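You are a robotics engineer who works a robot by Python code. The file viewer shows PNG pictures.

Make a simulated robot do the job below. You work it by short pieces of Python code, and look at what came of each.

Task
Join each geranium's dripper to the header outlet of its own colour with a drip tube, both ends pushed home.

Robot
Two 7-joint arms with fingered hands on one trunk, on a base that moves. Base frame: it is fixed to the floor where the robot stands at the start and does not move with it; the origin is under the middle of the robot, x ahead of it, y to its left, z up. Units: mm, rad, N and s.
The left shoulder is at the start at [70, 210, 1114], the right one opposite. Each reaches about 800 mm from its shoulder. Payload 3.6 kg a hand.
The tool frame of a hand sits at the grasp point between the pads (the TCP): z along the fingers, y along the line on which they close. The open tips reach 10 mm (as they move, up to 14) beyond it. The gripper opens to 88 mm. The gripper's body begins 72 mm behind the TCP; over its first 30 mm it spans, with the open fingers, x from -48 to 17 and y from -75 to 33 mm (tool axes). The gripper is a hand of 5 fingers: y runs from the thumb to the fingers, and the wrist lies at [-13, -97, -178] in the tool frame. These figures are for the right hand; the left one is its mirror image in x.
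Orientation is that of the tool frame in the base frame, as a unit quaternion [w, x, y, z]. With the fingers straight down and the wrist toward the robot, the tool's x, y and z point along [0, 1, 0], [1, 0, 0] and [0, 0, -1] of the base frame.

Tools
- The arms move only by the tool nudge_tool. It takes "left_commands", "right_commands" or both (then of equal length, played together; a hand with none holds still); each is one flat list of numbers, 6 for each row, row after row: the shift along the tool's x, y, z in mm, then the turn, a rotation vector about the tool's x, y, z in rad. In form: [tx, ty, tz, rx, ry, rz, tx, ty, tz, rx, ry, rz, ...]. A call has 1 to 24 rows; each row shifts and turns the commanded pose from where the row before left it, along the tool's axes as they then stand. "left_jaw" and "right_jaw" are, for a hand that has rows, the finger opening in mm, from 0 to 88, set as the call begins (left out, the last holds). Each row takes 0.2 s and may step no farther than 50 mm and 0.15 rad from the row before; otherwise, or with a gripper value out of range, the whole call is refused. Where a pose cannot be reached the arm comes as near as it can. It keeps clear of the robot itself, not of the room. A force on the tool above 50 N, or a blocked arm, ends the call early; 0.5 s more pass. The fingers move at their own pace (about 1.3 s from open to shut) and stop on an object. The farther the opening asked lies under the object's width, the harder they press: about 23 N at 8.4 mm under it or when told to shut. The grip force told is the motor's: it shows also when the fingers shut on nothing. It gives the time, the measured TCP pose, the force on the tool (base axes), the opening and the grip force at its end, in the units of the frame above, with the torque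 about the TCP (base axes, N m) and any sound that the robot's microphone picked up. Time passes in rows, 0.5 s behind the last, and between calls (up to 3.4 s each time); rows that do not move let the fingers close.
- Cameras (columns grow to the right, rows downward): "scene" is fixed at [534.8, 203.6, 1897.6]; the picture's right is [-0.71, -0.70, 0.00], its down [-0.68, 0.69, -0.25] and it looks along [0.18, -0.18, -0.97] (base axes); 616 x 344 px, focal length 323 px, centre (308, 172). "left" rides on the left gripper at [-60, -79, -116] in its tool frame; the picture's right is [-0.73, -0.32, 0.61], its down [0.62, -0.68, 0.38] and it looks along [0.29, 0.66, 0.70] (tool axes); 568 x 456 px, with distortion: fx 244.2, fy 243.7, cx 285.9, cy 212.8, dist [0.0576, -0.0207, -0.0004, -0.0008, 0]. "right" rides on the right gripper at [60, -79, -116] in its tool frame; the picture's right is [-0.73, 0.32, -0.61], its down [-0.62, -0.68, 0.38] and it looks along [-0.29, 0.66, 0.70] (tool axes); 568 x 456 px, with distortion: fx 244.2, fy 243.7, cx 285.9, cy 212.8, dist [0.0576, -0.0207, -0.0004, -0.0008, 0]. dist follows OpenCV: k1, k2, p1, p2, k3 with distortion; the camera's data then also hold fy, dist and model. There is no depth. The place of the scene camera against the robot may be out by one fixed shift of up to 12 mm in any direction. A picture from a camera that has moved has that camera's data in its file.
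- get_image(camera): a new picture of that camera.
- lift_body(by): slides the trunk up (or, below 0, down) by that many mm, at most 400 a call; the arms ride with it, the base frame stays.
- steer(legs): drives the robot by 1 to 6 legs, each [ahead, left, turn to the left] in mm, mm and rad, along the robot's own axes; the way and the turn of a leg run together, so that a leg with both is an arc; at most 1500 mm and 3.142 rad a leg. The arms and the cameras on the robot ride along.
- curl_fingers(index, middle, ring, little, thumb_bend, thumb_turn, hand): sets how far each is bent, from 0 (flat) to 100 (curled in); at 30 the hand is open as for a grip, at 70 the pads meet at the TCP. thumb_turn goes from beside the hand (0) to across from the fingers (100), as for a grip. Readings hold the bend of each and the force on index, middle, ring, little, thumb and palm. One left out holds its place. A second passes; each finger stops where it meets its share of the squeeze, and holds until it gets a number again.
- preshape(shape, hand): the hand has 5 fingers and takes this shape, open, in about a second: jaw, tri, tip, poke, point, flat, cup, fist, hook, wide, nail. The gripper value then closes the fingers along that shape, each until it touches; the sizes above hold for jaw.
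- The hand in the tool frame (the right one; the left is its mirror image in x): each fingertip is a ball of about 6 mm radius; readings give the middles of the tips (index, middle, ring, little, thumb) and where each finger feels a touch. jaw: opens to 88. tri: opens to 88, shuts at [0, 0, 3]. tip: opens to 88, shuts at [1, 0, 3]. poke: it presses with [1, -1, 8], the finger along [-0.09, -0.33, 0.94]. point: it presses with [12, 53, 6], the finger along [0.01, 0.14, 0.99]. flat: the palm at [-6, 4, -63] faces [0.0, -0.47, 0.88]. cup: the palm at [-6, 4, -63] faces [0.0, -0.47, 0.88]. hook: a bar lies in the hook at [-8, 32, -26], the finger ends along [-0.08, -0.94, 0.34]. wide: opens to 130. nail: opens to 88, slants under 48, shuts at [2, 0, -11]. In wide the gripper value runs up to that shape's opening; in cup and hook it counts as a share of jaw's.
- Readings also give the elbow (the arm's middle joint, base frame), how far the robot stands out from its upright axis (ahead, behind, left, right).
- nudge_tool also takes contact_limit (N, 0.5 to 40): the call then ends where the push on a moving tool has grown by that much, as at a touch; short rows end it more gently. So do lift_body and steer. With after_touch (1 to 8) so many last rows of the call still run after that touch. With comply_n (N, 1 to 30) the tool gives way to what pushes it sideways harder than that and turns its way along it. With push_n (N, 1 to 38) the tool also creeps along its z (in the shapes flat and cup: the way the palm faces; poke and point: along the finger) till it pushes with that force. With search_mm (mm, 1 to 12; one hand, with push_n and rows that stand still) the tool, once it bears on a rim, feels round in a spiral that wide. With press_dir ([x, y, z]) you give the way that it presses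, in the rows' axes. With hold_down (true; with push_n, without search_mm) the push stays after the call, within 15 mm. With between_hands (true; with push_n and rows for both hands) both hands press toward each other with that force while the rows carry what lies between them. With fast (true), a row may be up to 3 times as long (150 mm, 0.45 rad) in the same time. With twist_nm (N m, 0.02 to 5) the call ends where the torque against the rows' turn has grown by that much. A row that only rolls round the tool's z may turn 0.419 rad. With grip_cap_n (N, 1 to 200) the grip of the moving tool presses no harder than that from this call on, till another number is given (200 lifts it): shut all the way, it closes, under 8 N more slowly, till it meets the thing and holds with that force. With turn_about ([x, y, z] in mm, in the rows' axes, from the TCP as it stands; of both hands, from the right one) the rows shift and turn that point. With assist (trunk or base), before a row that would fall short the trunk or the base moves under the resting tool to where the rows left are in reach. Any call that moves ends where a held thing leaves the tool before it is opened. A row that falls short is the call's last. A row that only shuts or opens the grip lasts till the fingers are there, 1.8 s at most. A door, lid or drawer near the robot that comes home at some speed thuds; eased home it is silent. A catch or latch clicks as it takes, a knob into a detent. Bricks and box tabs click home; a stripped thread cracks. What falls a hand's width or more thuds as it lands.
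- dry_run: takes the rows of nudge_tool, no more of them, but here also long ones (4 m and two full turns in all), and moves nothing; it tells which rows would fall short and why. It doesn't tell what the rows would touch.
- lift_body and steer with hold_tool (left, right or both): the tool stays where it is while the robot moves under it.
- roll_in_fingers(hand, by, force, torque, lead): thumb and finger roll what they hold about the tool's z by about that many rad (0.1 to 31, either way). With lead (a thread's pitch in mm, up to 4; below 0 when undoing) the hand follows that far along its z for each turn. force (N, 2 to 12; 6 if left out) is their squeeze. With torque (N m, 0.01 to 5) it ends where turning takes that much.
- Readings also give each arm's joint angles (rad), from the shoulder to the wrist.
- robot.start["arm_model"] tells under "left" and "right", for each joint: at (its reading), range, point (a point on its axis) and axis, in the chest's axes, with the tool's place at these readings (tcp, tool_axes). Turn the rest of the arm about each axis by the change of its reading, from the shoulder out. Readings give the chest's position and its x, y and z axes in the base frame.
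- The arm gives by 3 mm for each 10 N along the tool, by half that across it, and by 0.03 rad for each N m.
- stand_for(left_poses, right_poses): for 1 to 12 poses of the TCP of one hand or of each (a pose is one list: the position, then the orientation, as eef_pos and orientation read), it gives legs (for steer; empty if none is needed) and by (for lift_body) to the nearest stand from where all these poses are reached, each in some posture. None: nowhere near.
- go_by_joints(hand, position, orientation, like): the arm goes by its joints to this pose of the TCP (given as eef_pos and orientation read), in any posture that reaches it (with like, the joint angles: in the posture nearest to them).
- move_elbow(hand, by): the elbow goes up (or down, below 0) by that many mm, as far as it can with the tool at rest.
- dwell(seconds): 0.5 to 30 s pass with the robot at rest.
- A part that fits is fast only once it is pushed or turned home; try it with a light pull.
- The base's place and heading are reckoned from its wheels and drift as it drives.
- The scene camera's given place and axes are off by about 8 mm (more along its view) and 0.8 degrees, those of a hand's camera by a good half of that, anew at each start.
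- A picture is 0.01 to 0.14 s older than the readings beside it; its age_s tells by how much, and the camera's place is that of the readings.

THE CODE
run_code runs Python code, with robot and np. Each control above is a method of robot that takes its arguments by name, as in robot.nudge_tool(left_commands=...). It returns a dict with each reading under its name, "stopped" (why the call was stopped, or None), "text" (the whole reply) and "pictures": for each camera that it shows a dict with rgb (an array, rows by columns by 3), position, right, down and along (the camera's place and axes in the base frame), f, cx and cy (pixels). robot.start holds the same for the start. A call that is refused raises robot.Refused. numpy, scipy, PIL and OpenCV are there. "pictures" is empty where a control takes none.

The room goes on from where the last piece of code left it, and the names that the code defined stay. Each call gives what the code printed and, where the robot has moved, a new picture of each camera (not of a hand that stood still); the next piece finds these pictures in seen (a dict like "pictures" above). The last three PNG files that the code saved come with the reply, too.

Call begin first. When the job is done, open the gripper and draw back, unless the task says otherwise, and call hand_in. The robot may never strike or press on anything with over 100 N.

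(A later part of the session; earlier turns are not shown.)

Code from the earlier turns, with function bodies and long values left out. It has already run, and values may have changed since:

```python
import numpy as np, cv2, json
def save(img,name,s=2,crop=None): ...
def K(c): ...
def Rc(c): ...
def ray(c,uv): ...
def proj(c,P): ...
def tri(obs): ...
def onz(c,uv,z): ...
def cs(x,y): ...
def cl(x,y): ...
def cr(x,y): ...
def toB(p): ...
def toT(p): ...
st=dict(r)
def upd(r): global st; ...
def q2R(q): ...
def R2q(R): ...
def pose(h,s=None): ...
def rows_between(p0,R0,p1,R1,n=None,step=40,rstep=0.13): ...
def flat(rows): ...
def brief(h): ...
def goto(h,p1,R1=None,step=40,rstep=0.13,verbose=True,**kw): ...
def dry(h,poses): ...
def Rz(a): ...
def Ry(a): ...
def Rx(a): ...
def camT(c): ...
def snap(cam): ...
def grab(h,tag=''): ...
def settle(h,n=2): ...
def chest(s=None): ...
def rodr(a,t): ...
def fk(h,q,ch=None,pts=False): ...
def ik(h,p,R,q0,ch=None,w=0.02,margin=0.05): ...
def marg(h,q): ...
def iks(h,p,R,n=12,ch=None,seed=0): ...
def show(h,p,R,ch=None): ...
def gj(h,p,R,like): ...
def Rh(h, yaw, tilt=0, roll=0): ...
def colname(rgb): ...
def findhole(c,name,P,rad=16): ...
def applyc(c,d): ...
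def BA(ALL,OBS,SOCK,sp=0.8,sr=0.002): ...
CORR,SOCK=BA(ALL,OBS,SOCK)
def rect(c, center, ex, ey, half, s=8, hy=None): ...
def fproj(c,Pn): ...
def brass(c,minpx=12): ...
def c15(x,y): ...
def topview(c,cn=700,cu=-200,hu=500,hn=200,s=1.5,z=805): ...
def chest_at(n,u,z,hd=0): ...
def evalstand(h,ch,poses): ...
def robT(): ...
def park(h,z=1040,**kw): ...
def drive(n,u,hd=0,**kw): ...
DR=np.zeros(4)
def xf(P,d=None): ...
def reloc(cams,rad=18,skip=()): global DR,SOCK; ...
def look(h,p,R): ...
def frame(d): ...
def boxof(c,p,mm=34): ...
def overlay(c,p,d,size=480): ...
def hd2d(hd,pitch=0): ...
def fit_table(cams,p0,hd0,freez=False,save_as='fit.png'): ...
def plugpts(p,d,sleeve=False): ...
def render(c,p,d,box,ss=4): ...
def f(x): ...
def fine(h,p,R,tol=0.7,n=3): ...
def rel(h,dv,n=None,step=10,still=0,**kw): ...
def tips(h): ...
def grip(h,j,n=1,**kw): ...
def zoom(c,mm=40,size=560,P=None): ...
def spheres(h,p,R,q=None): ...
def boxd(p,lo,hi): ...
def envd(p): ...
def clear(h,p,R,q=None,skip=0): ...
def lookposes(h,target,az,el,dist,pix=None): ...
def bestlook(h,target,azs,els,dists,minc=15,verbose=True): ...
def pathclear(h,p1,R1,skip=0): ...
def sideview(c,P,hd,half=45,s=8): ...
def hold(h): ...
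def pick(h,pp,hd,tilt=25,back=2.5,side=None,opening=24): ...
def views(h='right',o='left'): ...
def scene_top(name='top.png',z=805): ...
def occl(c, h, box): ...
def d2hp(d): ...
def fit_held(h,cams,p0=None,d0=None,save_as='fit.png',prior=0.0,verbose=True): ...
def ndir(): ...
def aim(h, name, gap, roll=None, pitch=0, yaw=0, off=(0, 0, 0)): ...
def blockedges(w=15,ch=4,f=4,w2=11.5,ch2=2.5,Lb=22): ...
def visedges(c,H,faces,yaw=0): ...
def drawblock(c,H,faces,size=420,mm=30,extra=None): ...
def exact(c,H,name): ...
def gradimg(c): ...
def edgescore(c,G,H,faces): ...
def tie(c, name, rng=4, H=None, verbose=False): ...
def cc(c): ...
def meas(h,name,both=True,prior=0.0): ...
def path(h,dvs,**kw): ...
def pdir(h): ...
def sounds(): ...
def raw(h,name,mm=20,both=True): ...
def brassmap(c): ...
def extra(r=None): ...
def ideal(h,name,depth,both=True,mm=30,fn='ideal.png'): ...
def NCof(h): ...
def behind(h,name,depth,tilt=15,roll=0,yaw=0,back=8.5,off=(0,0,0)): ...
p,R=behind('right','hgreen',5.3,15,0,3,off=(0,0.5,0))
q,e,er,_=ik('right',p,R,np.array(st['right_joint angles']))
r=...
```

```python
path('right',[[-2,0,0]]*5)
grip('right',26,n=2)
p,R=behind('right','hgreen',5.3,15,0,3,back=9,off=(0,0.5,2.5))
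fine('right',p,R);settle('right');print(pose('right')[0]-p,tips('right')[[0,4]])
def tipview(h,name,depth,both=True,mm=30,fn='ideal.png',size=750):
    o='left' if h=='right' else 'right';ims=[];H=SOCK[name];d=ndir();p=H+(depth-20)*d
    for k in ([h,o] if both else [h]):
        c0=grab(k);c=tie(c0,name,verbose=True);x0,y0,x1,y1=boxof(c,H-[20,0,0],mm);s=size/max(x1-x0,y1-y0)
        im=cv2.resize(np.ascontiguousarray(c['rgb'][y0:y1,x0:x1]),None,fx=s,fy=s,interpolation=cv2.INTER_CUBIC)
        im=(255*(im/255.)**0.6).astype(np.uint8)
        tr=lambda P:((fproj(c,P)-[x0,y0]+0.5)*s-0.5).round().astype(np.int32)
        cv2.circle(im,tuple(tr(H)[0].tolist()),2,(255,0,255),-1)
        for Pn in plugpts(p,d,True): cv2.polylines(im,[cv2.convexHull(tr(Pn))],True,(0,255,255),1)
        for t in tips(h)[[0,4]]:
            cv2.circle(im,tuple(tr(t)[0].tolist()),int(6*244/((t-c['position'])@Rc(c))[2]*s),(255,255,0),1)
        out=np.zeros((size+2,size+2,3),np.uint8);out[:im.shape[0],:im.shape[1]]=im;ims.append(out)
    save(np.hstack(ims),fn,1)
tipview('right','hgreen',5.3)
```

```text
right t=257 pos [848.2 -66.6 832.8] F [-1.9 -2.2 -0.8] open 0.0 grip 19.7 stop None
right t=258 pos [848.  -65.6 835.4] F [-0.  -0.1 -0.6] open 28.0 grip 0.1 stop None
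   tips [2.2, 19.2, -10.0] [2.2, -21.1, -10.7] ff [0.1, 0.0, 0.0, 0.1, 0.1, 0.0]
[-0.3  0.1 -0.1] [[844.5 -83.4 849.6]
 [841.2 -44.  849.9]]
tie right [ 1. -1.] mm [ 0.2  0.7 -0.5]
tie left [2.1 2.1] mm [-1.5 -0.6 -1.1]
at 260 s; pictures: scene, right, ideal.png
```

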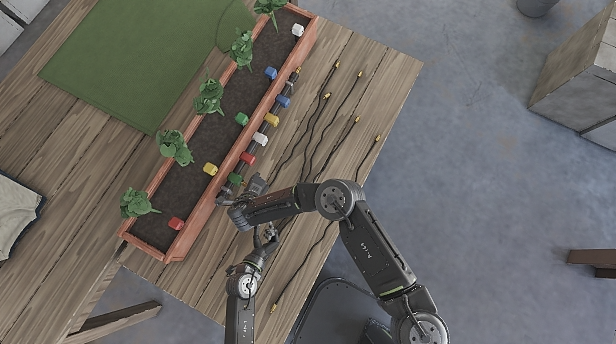

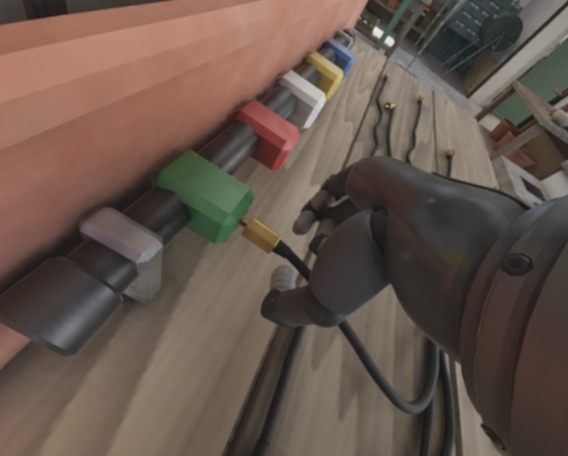

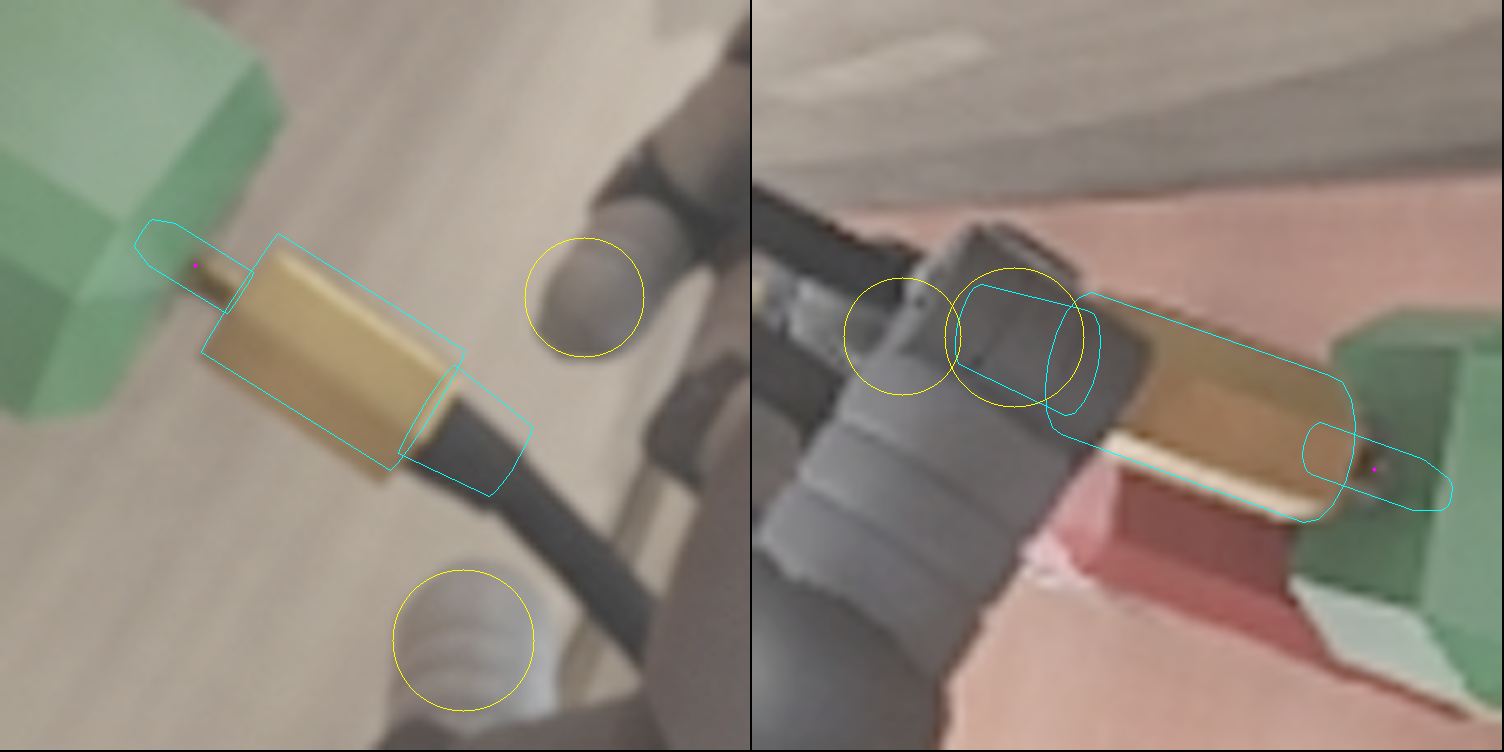

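```python
grip('right',0,n=8,grip_cap_n=13);extra()
for i in range(3):
    r=path('right',[[1,0,0]]*2+[[0,0,0]]*2);extra(r)
tipview('right','hgreen',5.3)
```

```text
right t=263 pos [843.8 -64.4 839.3] F [-0.7 -0.3  0.2] open 0.8 grip 12.8 stop None
   tips [4.4, 3.6, -10.3] [1.1, -11.2, -10.7] ff [5.6, 0.0, 0.0, 0.0, 2.9, 0.0]
    ['left_mean force: [-0.07, 0.09, -0.03]', 'right_mean force: [-0.16, 0.08, -0.15]', 'right_touch: [[3.5, -0.2, -10.4], -, -, -, [3.2, -6.5, -10.0]]']
right t=264 pos [844.4 -64.5 839.2] F [-4.9  0.3 -0.3] open 0.8 grip 13.0 stop None
    ['left_mean force: [0.23, -0.15, 0.01]', 'right_mean force: [-4.72, -1.42, -0.18]', 'right_touch: [[3.7, 0.2, -10.2], -, -, -, [3.8, -7.1, -10.5]]']
right t=265 pos [843.4 -65.2 839.2] F [-8.9 -0.2 -0.1] open 0.8 grip 13.2 stop None
    ['left_mean force: [-0.04, 0.21, 0.28]', 'right_mean force: [-7.91, -2.75, -0.17]', 'right_touch: [[3.8, -0.5, -10.1], -, -, -, [2.6, -7.2, -11.7]]']
right t=266 pos [845.  -66.6 838.1] F [-13.6  -0.2  -0.4] open 0.8 grip 13.0 stop None
    ['left_mean force: [-0.39, 0.07, 0.45]', 'right_mean force: [-11.86, -3.73, 0.0]', 'right_touch: [[4.0, 0.8, -10.1], -, -, -, [2.2, -6.4, -11.3]]']
tie right [-1.   0.5] mm [-0.3 -0.5  0.3]
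tie left [-0.2  2.5] mm [-0.2  0.1 -2. ]
at 266 s; pictures: scene, right, ideal.png
```

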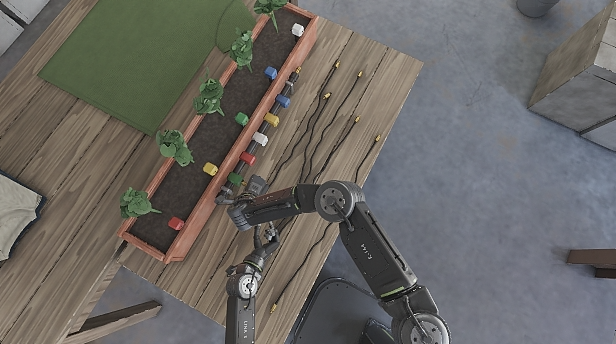

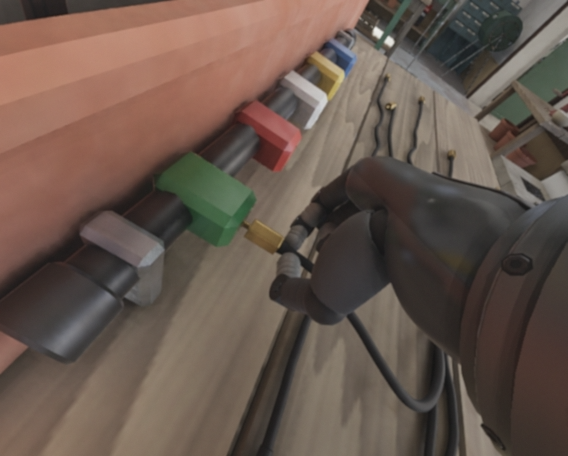

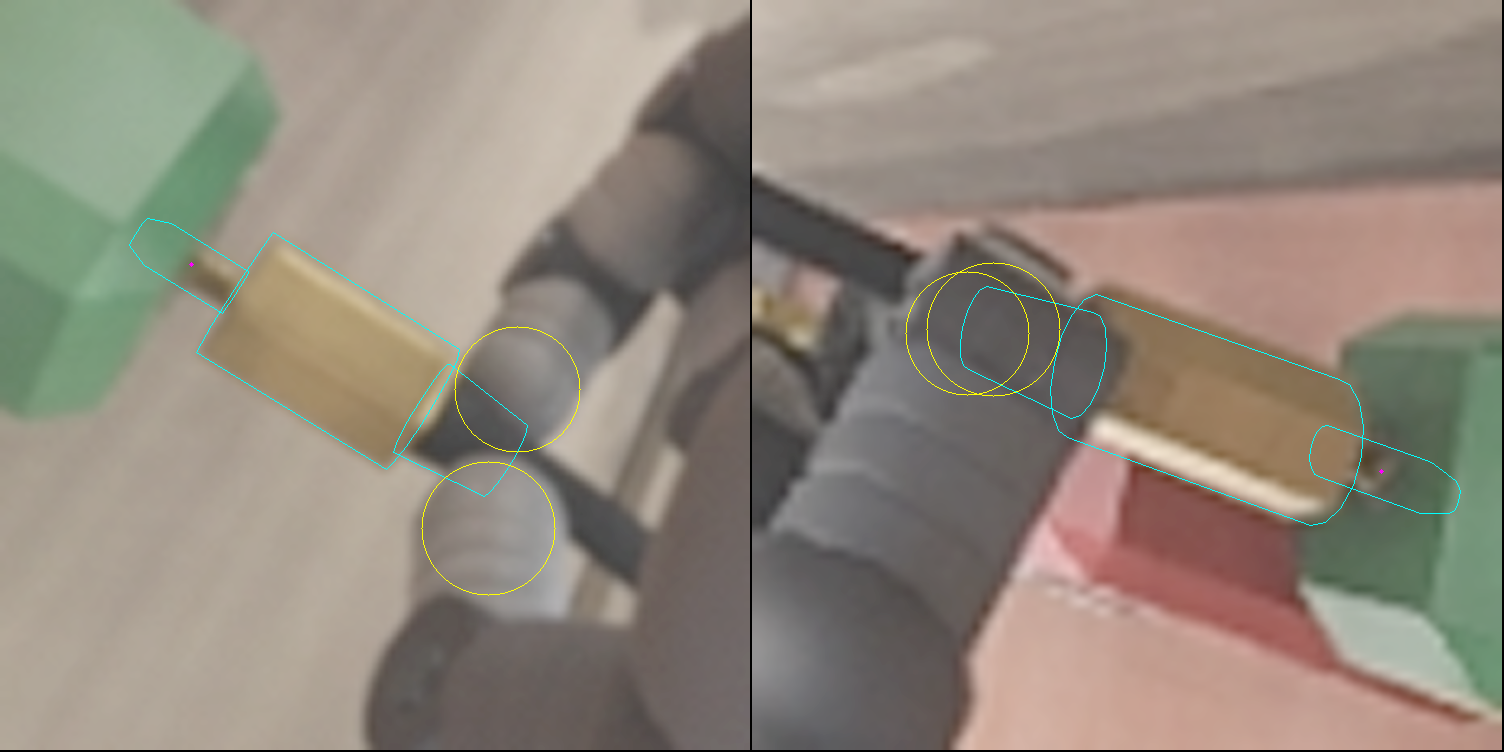

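```python
for i in range(5):
    r=path('right',[[1,0,0]]*2+[[0,0,0]]*2);extra(r)
    if toT(st['right_contact_force'])[0]<-26 or r['stopped'] or 'right_touch' not in r: break
tipview('right','hgreen',10)
```

```text
right t=266 pos [845.6 -65.8 839.2] F [-14.7  -0.4  -0.3] open 0.9 grip 13.3 stop None
    ['left_mean force: [0.12, 0.04, 0.06]', 'right_mean force: [-14.34, -4.55, 0.12]', 'right_touch: [[3.4, 0.7, -10.3], -, -, -, [0.5, -6.5, -10.9]]']
right t=267 pos [848.1 -65.9 838.4] F [-16.   -1.   -0.1] open 1.0 grip 12.8 stop None
    ['left_mean force: [0.68, -0.32, 0.22]', 'right_mean force: [-14.93, -5.43, 0.14]', 'right_touch: [[4.2, 1.9, -10.5], -, -, -, [-0.1, -7.2, -11.3]]']
right t=268 pos [851.6 -65.7 839.9] F [-13.1  -1.6  -0.3] open 1.0 grip 13.2 stop None
    ['left_mean force: [0.21, -0.61, -0.14]', 'right_mean force: [-11.7, -4.54, -0.17]', 'right_touch: [[4.5, 1.0, -10.5], -, -, -, [0.4, -7.2, -11.1]]', 'heard: snap']
right t=269 pos [852.1 -65.  837.8] F [-15.8  -2.1   0.6] open 1.1 grip 12.7 stop None
    ['left_mean force: [0.14, -0.04, -0.05]', 'right_mean force: [-14.3, -5.91, 0.67]', 'right_touch: [[4.8, 1.0, -10.2], -, -, -, [-0.4, -7.8, -11.6]]']
right t=270 pos [851.8 -65.4 838.2] F [-22.5  -1.8   0.7] open 1.5 grip 13.0 stop None
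    ['left_mean force: [0.07, 0.24, -0.2]', 'right_mean force: [-21.63, -6.61, 1.26]', 'right_touch: [[4.6, 1.2, -7.7], -, -, -, [-1.5, -7.2, -11.7]]']
tie right [ 1.3 -2.1] mm [ 0.   1.2 -0.8]
tie left [-0.1  1.6] mm [-0.1  0.1 -1.3]
at 270 s; pictures: scene, right, ideal.png
```

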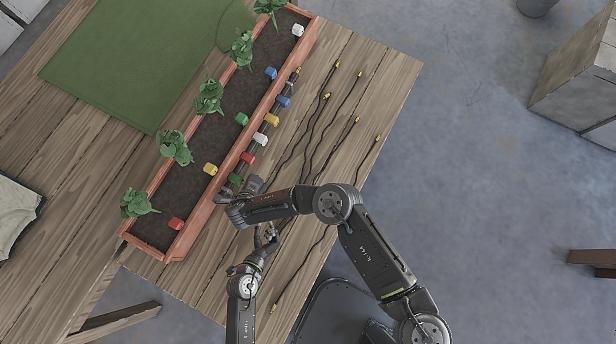

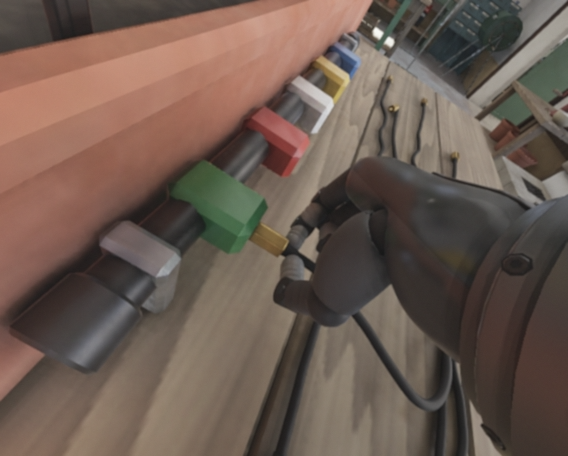

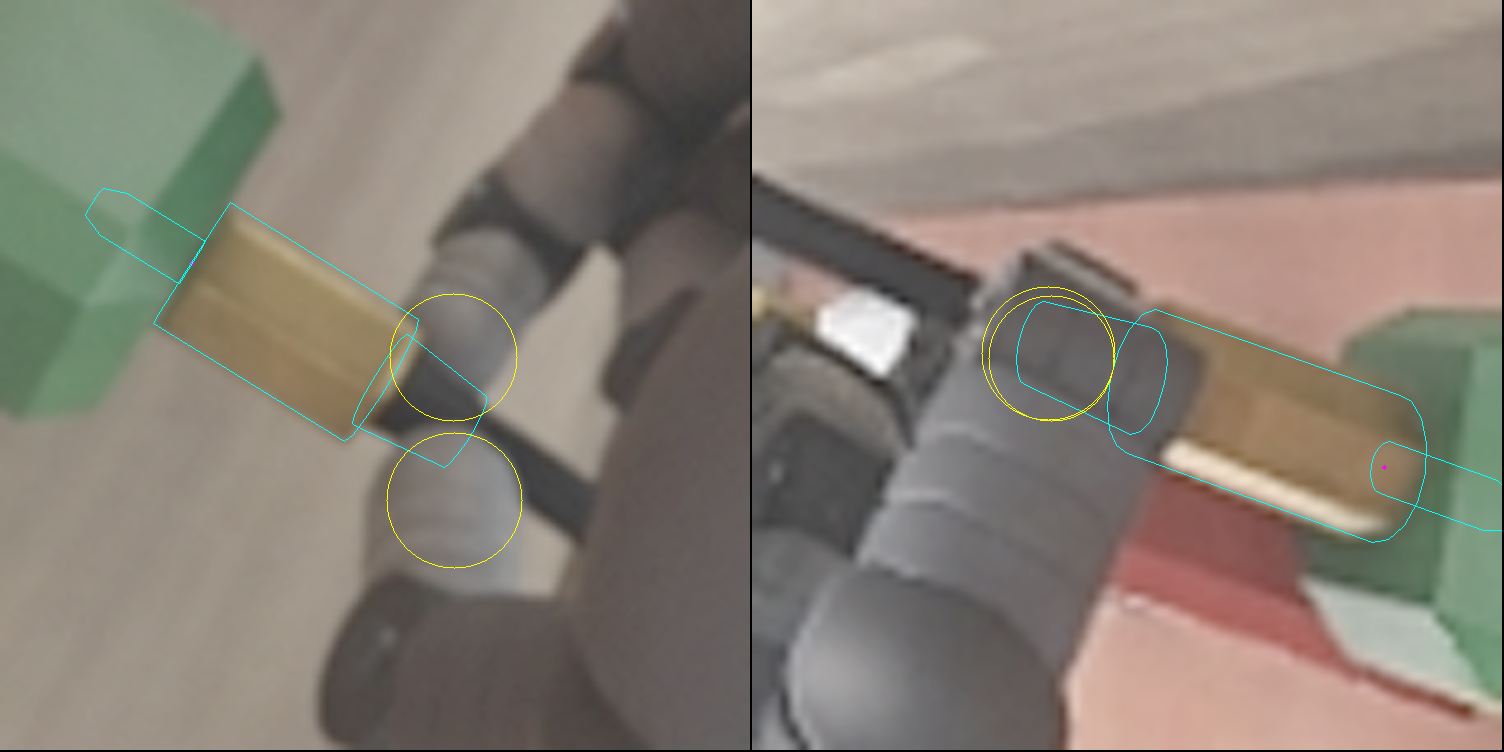

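```python
path('right',[[-2,0,0]]*4+[[0,0,0]]*2)
r=path('right',[[-1,0,0]]*6,contact_limit=5);extra(r)
tipview('right','hgreen',10,fn='a.png')
grip('right',26,n=2)
rel('right',[-15,0,35],step=10)
rel('right',[-40,0,50],step=20)
goto('left',[700,250,950],step=30);park('left')
scene_top()
```

```text
right t=272 pos [852.2 -64.4 838.9] F [-3.  -1.1  1.1] open 1.4 grip 12.3 stop None
right t=273 pos [850.  -65.1 838.4] F [2.3 1.2 0.9] open 0.5 grip 12.6 stop stopped in row 5 (right hand): the force on the tool changed by as much as was asked; the commanded pose now lies on the row's line, as far along as the tool got
    ['right_touch: [[4.2, -0.1, -10.6], -, -, -, [2.6, -7.5, -11.4]]', "stopped in row 5 (right hand): the force on the tool changed by as much as was asked; the commanded pose now lies on the row's line, as far along as the tool got"]
tie right [ 0.7 -3.2] mm [-0.7  1.5 -1. ]
tie left [-0.2  2.8] mm [-0.2  0.1 -2.3]
right t=274 pos [849.7 -66.2 837.6] F [ 0.6 -0.4  0.4] open 26.6 grip 0.0 stop None
   tips [0.7, 19.7, -9.7] [0.9, -21.0, -12.2] ff [0.0, 0.1, 0.1, 0.0, 0.0, 0.0]
right t=275 pos [833.9 -65.2 873.5] F [-0.5  0.1  0.1] open 26.6 grip 0.1 stop None
right t=277 pos [792.4 -65.3 922.6] F [ 0.2 -0.7 -0.3] open 26.6 grip 0.1 stop None
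left t=279 pos [699.6 252.8 949.2] F [-0.7 -0.7 -0.9] open 28.4 grip 0.1 stop None
   err [-0.4  2.8 -0.8] rot 0.000
left t=285 pos [ 728.6  508.2 1038.1] F [0.7 0.7 0.3] open 28.4 grip 0.1 stop None
   err [ 0.2 -2.6 -1.9] rot 0.005
at 285 s; pictures: scene, right, left, a.png, top.png
```

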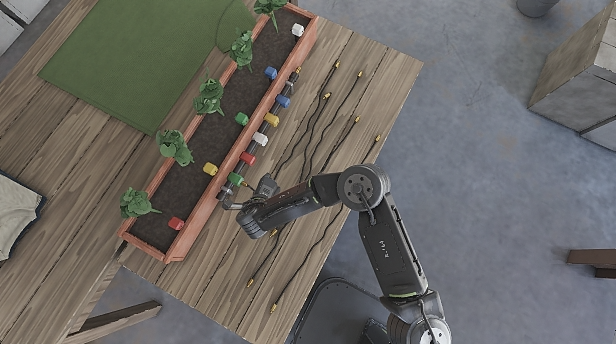

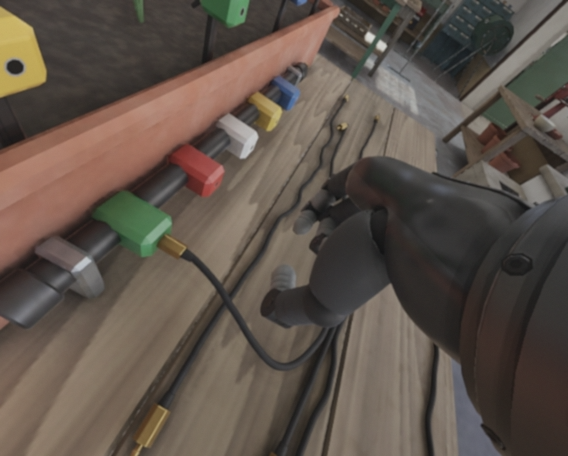

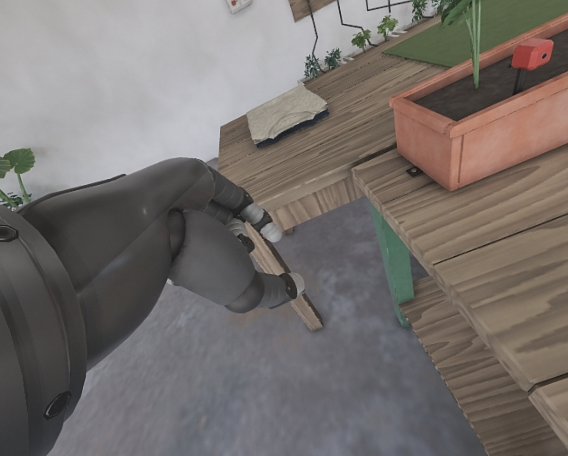

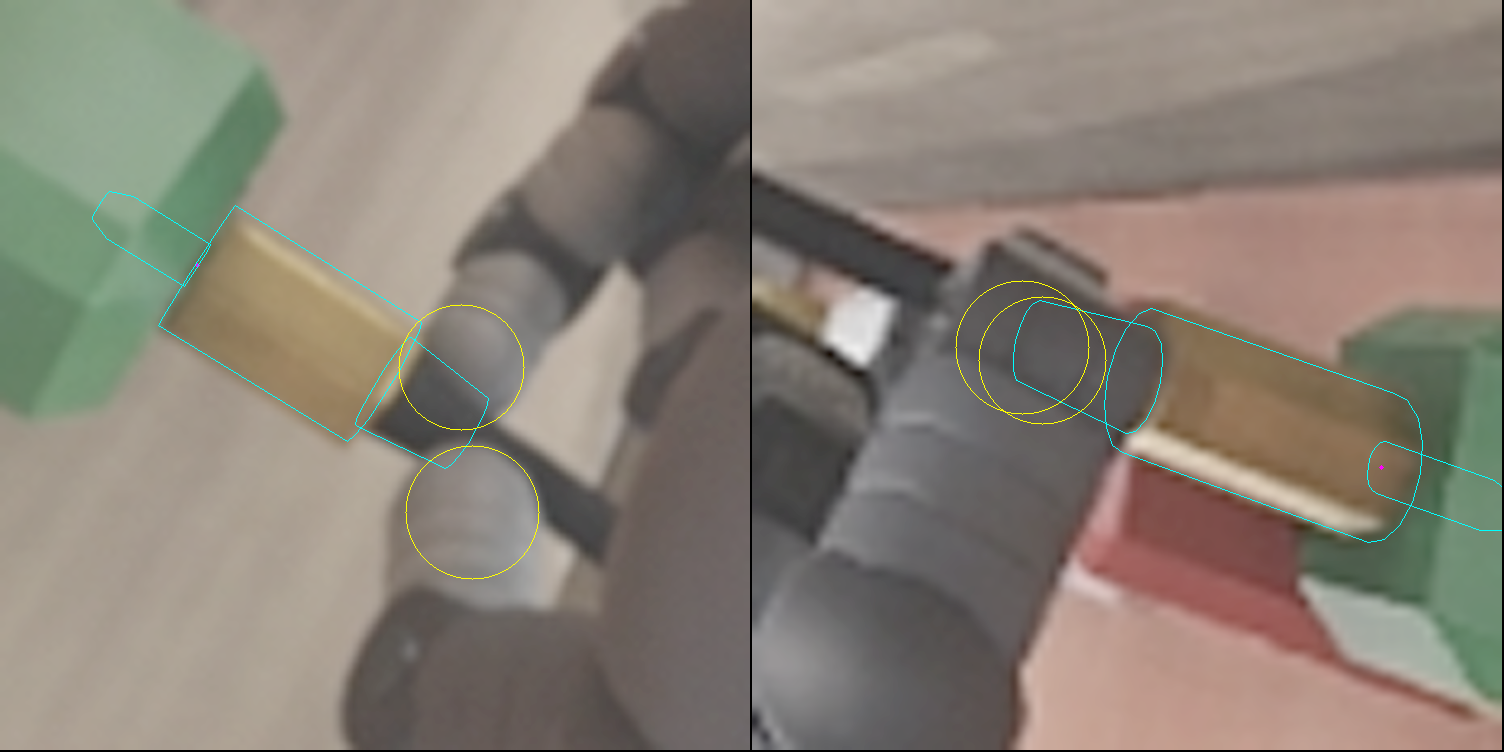

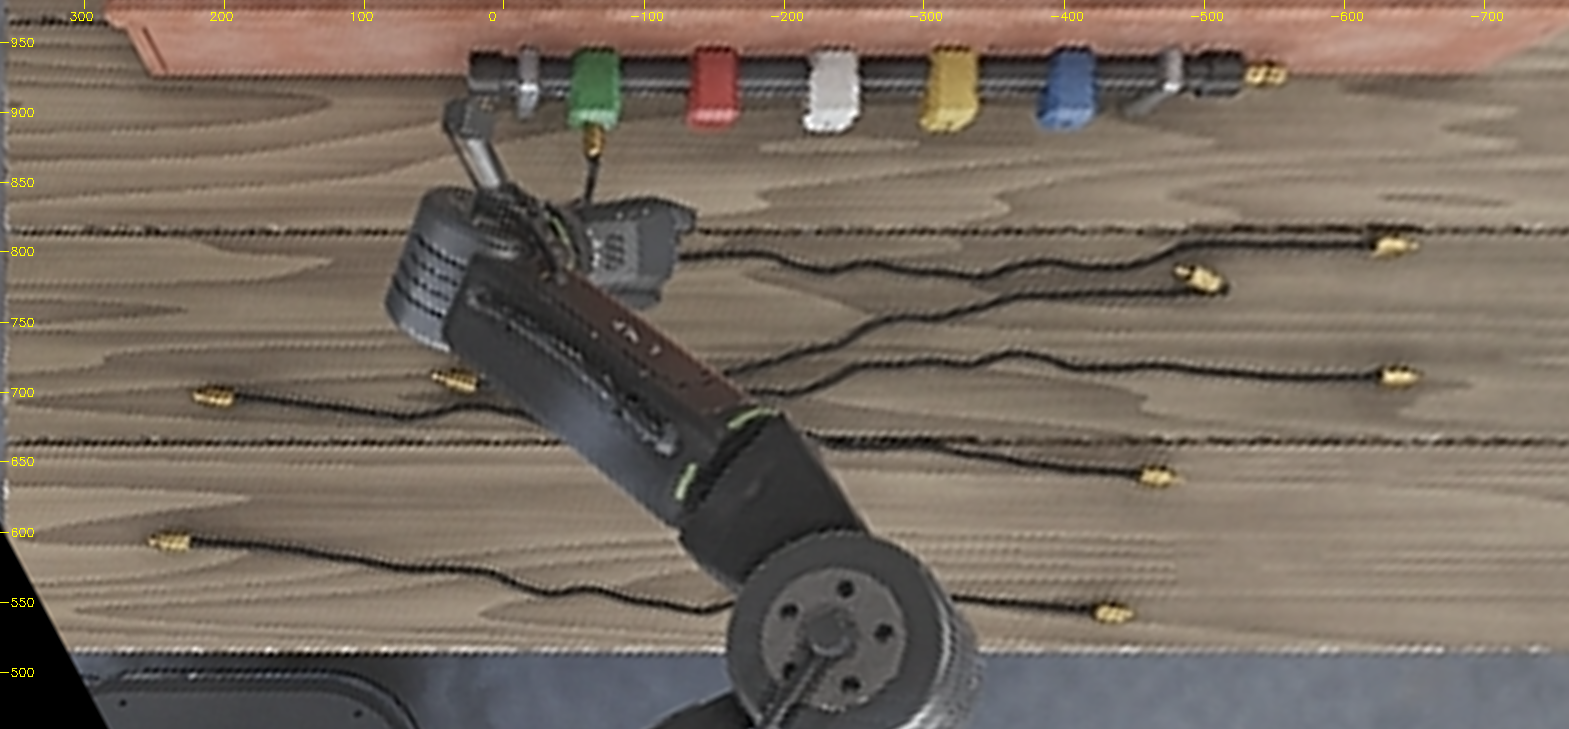

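```python
c1=look('right',[700,-60,1000],Rh('right',75,40,15))
c2=look('right',[720,-20,900],Rh('right',90,30,10))
save(topview(cc(c1),720,-50,300,180,2.5),'a.png',1)
save(topview(cc(c2),720,50,150,120,4),'b.png',1)
park('right');scene_top()
```

```text
right t=292 pos [ 728.7   48.4 1039.3] F [-0.2 -0.3 -0.4] open 26.6 grip 0.1 stop None
   err [-0.6 -2.3 -0.7] rot 0.004
at 292 s; pictures: scene, right, a.png, b.png, top.png
```

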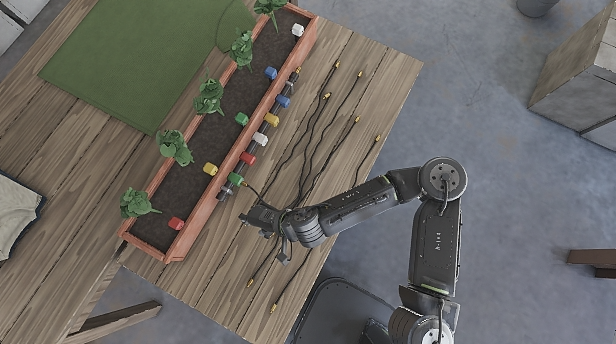

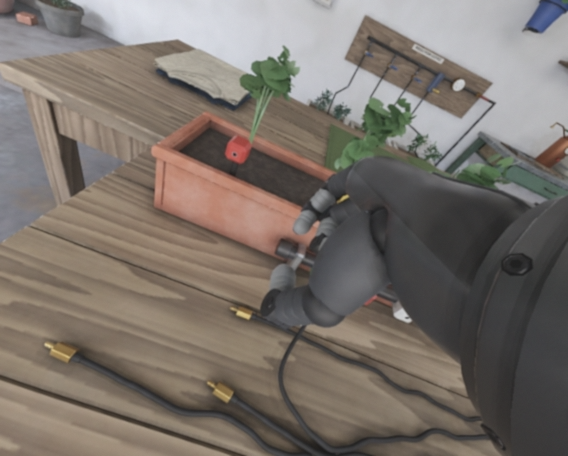

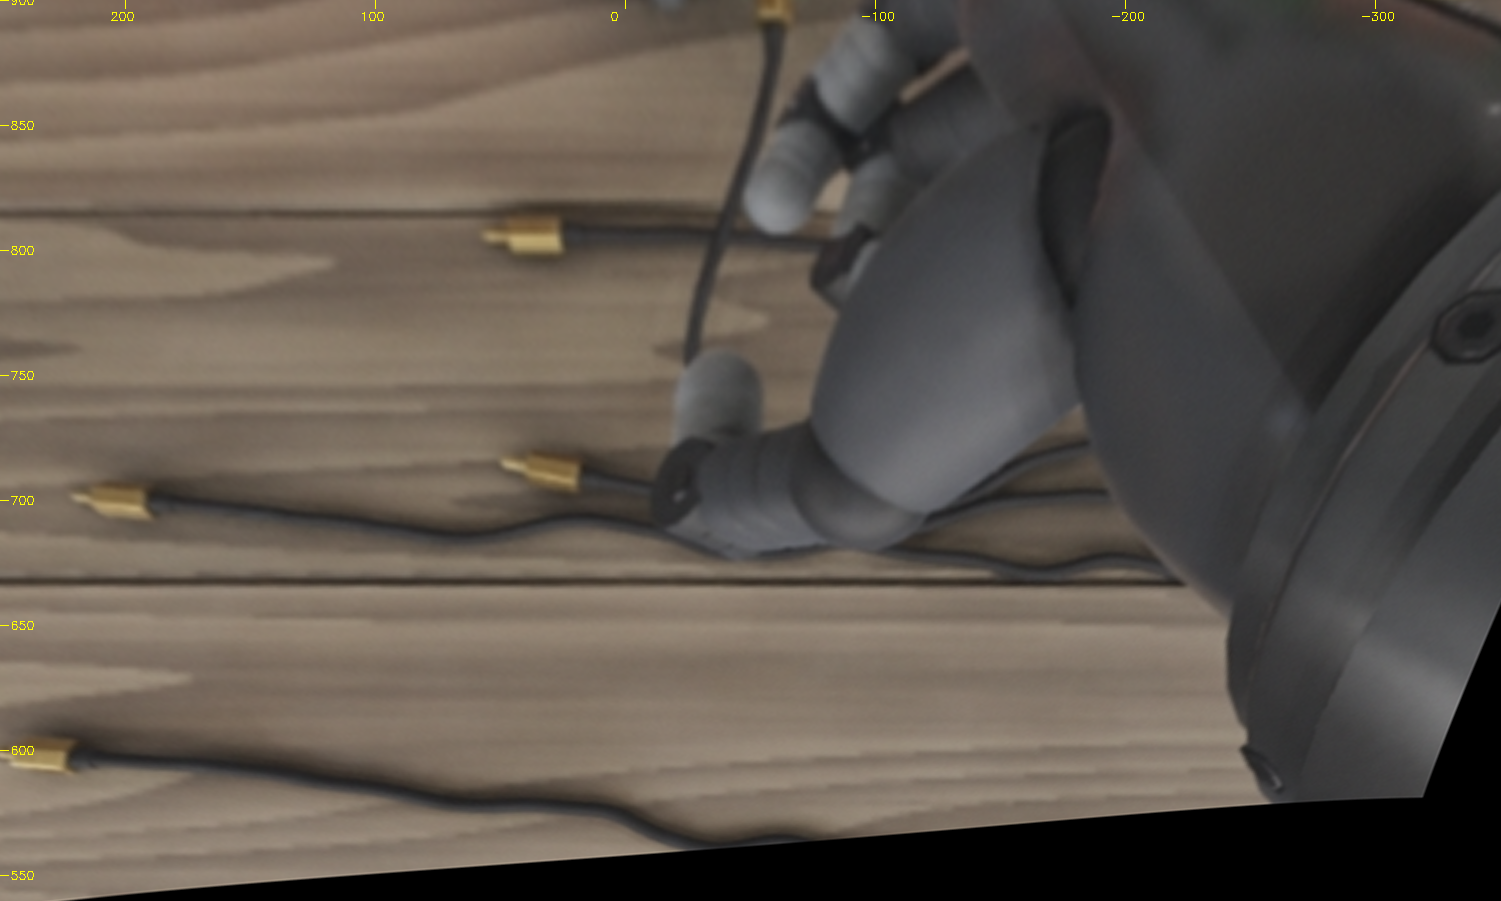

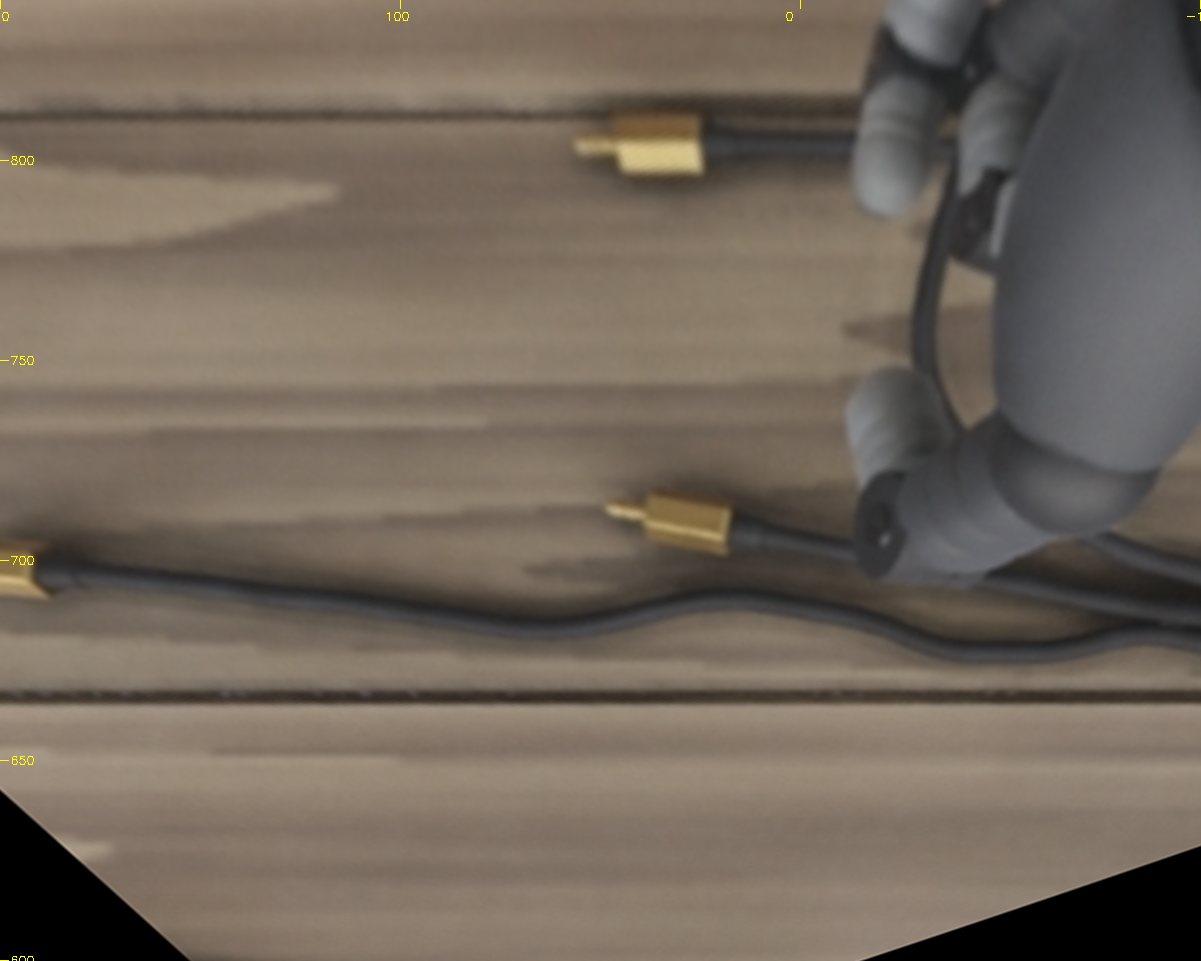

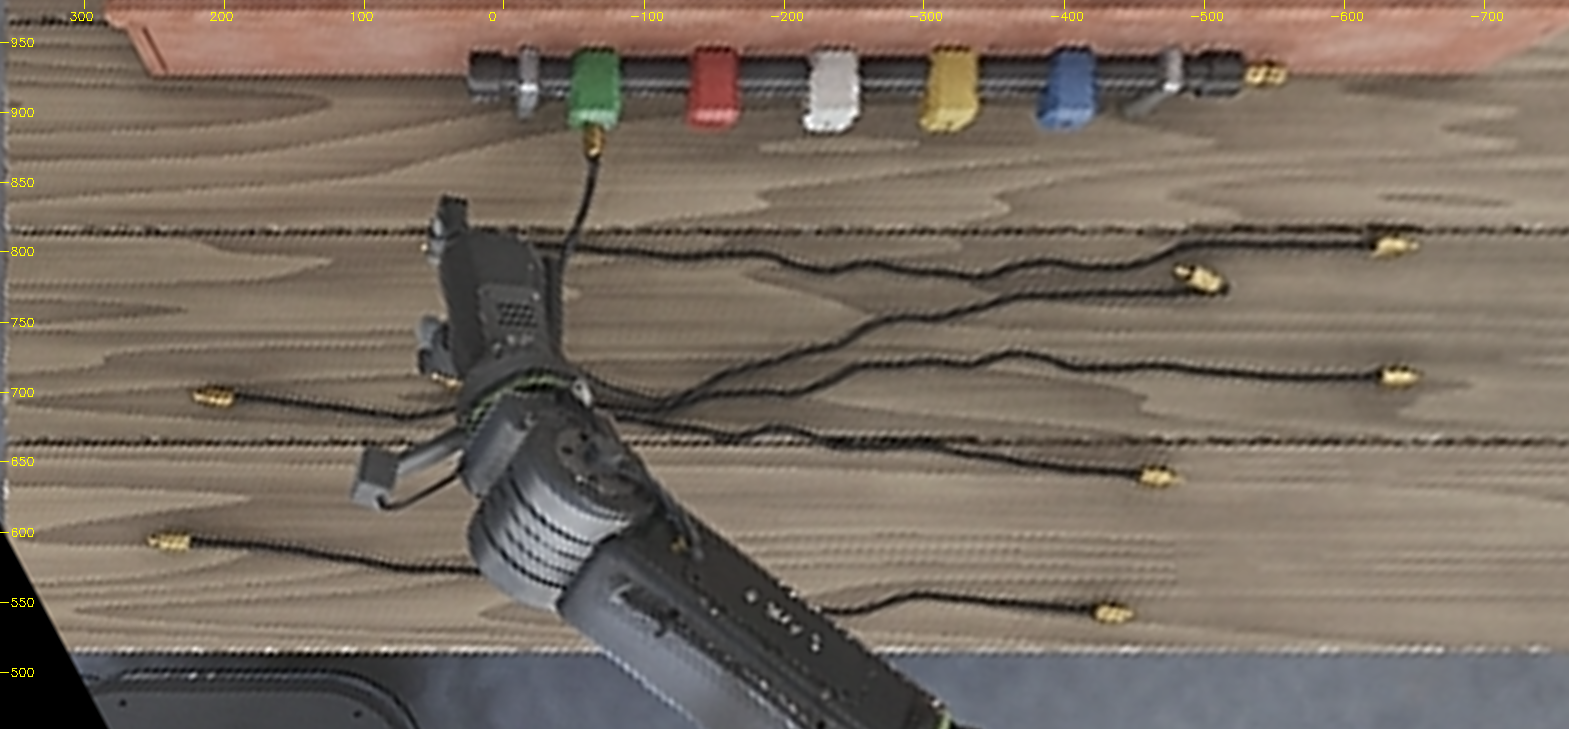

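```python
upd(robot.preshape(shape='tri',hand='right'));grip('right',26,grip_cap_n=200)
c1=look('right',[700,170,860],Rh('right',87,20))
pp,hd=fit_table([c1],[699,202,806.3],87)
Rg=Rh('right',hd,0);TC=np.array([0,-0.5,2.7])
g=pp-1.5*hd2d(hd)-Rg@TC
fine('right',g+[0,0,25],Rg)
bl=bestlook('left',pp+[0,0,5],[hd+3],[10],[185]);pc=pathclear('left',*bl);print(pc,dry('left',[bl])[:60])
```

```text
right t=295 pos [ 728.6   48.6 1039.3] F [ 0.9  0.  -0.2] open 25.6 grip 0.0 stop None
   tips [7.0, 18.4, 3.3] [0.0, -18.9, 2.7] ff [0.0, 0.1, 0.1, 0.0, 0.1, 0.0]
plug [697.5 198.8 806.3] heading 85.1 cost 6.3
0.21 [778.3 247.6 848.1] [1.15, 0.36, -1.99, 0.98, -2.57, -0.97, -2.62] [16. 42.] (np.float64(88.12149004478037), 10, 185, (430, 190))
0.12 [768.4 244.5 867.4] [1.16, 0.41, -1.93, 1.09, -2.65, -0.95, -2.85] [29. 30.] (np.float64(88.12149004478037), 10, 185, (430, 190))
[16.  42.4 -0. ] every row is in reach
left fingertips at the last pose, as n
at 301 s; pictures: scene, right, fit.png
```

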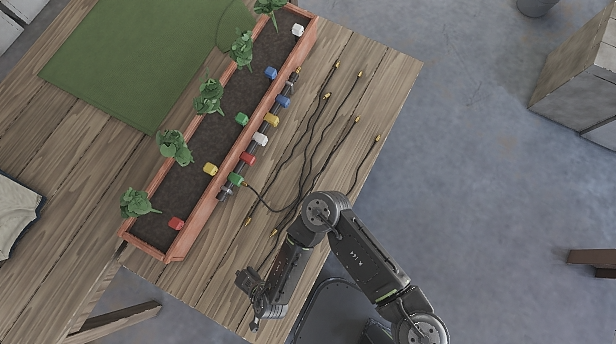

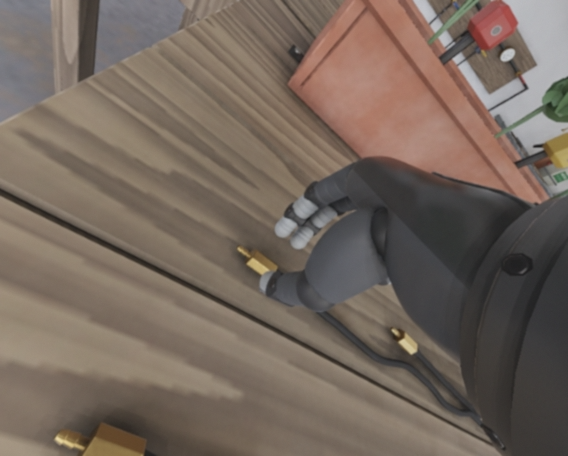

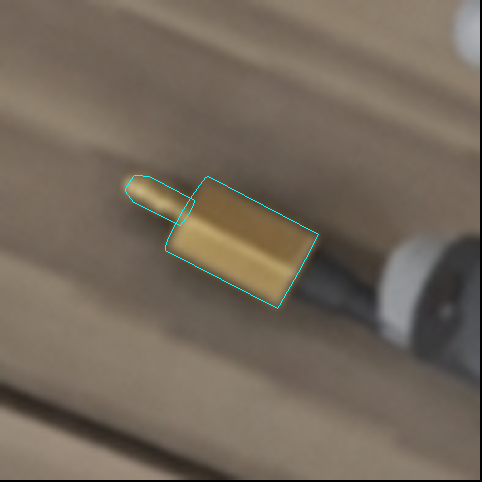

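```python
goto('left',*bl);settle('left')
p,_=pose('right');rel('right',g+[0,0,7]-p,n=3)
upd(robot.nudge_tool(right_commands=[0]*6*8,push_n=4));brief('right');print(tips('right')[[0,1,4]],pp);hold('right')
def views(h='right',o='left'):
    p_=tips(h)[[0,4]].mean(0)
    return np.vstack([sideview(grab(o),p_,hd,25),zoom(grab(h),size=399,P=p_)])
ims=[views()]
r=upd(robot.nudge_tool(right_commands=[0]*6*10,right_jaw=0,grip_cap_n=5,push_n=4));brief('right');hold('right');ims.append(views())
rel('right',[0,0,8],n=2,still=1);hold('right');ims.append(views())
grip('right',0,n=6,grip_cap_n=200);hold('right');ims.append(views())
save(np.hstack(ims),'a.png',1)
```

```text
left t=304 pos [780.4 247.  848.1] F [-0.1 -0.2  0.6] open 28.4 grip 0.1 stop None
   err [ 2.1 -0.6 -0. ] rot 0.009
right t=306 pos [698.  199.6 816.4] F [-0.6 -0.2 -0.2] open 26.5 grip 0.1 stop None
right t=307 pos [698.6 197.6 809.3] F [-0.1 -0.2  4.7] open 27.2 grip 0.2 stop None
[[717.5 202.6 806.3]
 [716.8 188.8 806. ]
 [678.8 200.6 807.7]] [697.5 198.8 806.3]
   tips [6.6, 18.4, 3.1] [1.2, -20.0, 1.6] ff [2.0, 0.0, 0.0, 0.0, 2.8, 0.1] ['right_touch: [[8.1, 19.8, 10.1], -, -, -, [4.1, -22.3, 10.4]]']
right t=310 pos [699.5 199.9 810.6] F [ 1.2 -0.5  2.6] open 8.9 grip 5.2 stop None
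   tips [6.6, 9.8, 3.8] [-0.1, -11.7, 2.0] ff [4.2, 2.6, 0.0, 0.0, 5.0, 0.0] ['right_touch: [[7.0, 7.0, 6.4], [-7.2, 6.0, 3.8], -, -, [0.1, -7.9, 4.4]]']
right t=310 pos [699.6 199.2 817.2] F [-0.2 -0.1  1.9] open 7.7 grip 4.9 stop None
   tips [7.1, 6.2, 2.8] [-0.7, -7.3, 1.9] ff [1.1, 0.8, 0.1, 0.0, 2.2, 0.0] ['right_touch: [[7.2, 1.6, 4.6], [-6.5, 3.7, 7.2], -, -, [1.5, -3.8, 5.3]]']
right t=312 pos [699.2 198.9 819.1] F [0.2 0.  5.1] open 4.5 grip 4.6 stop None
   tips [7.0, 4.0, 2.7] [0.2, -5.8, 0.6] ff [1.6, 1.3, 0.0, 0.0, 4.0, 0.0]
   tips [7.0, 4.0, 2.7] [0.2, -5.8, 0.6] ff [1.6, 1.3, 0.0, 0.0, 4.0, 0.0] ['right_touch: [[6.3, 1.5, 4.6], [-9.1, 4.8, 8.3], -, -, [-0.1, -4.5, 5.3]]']
at 312 s; pictures: scene, right, left, a.png
```

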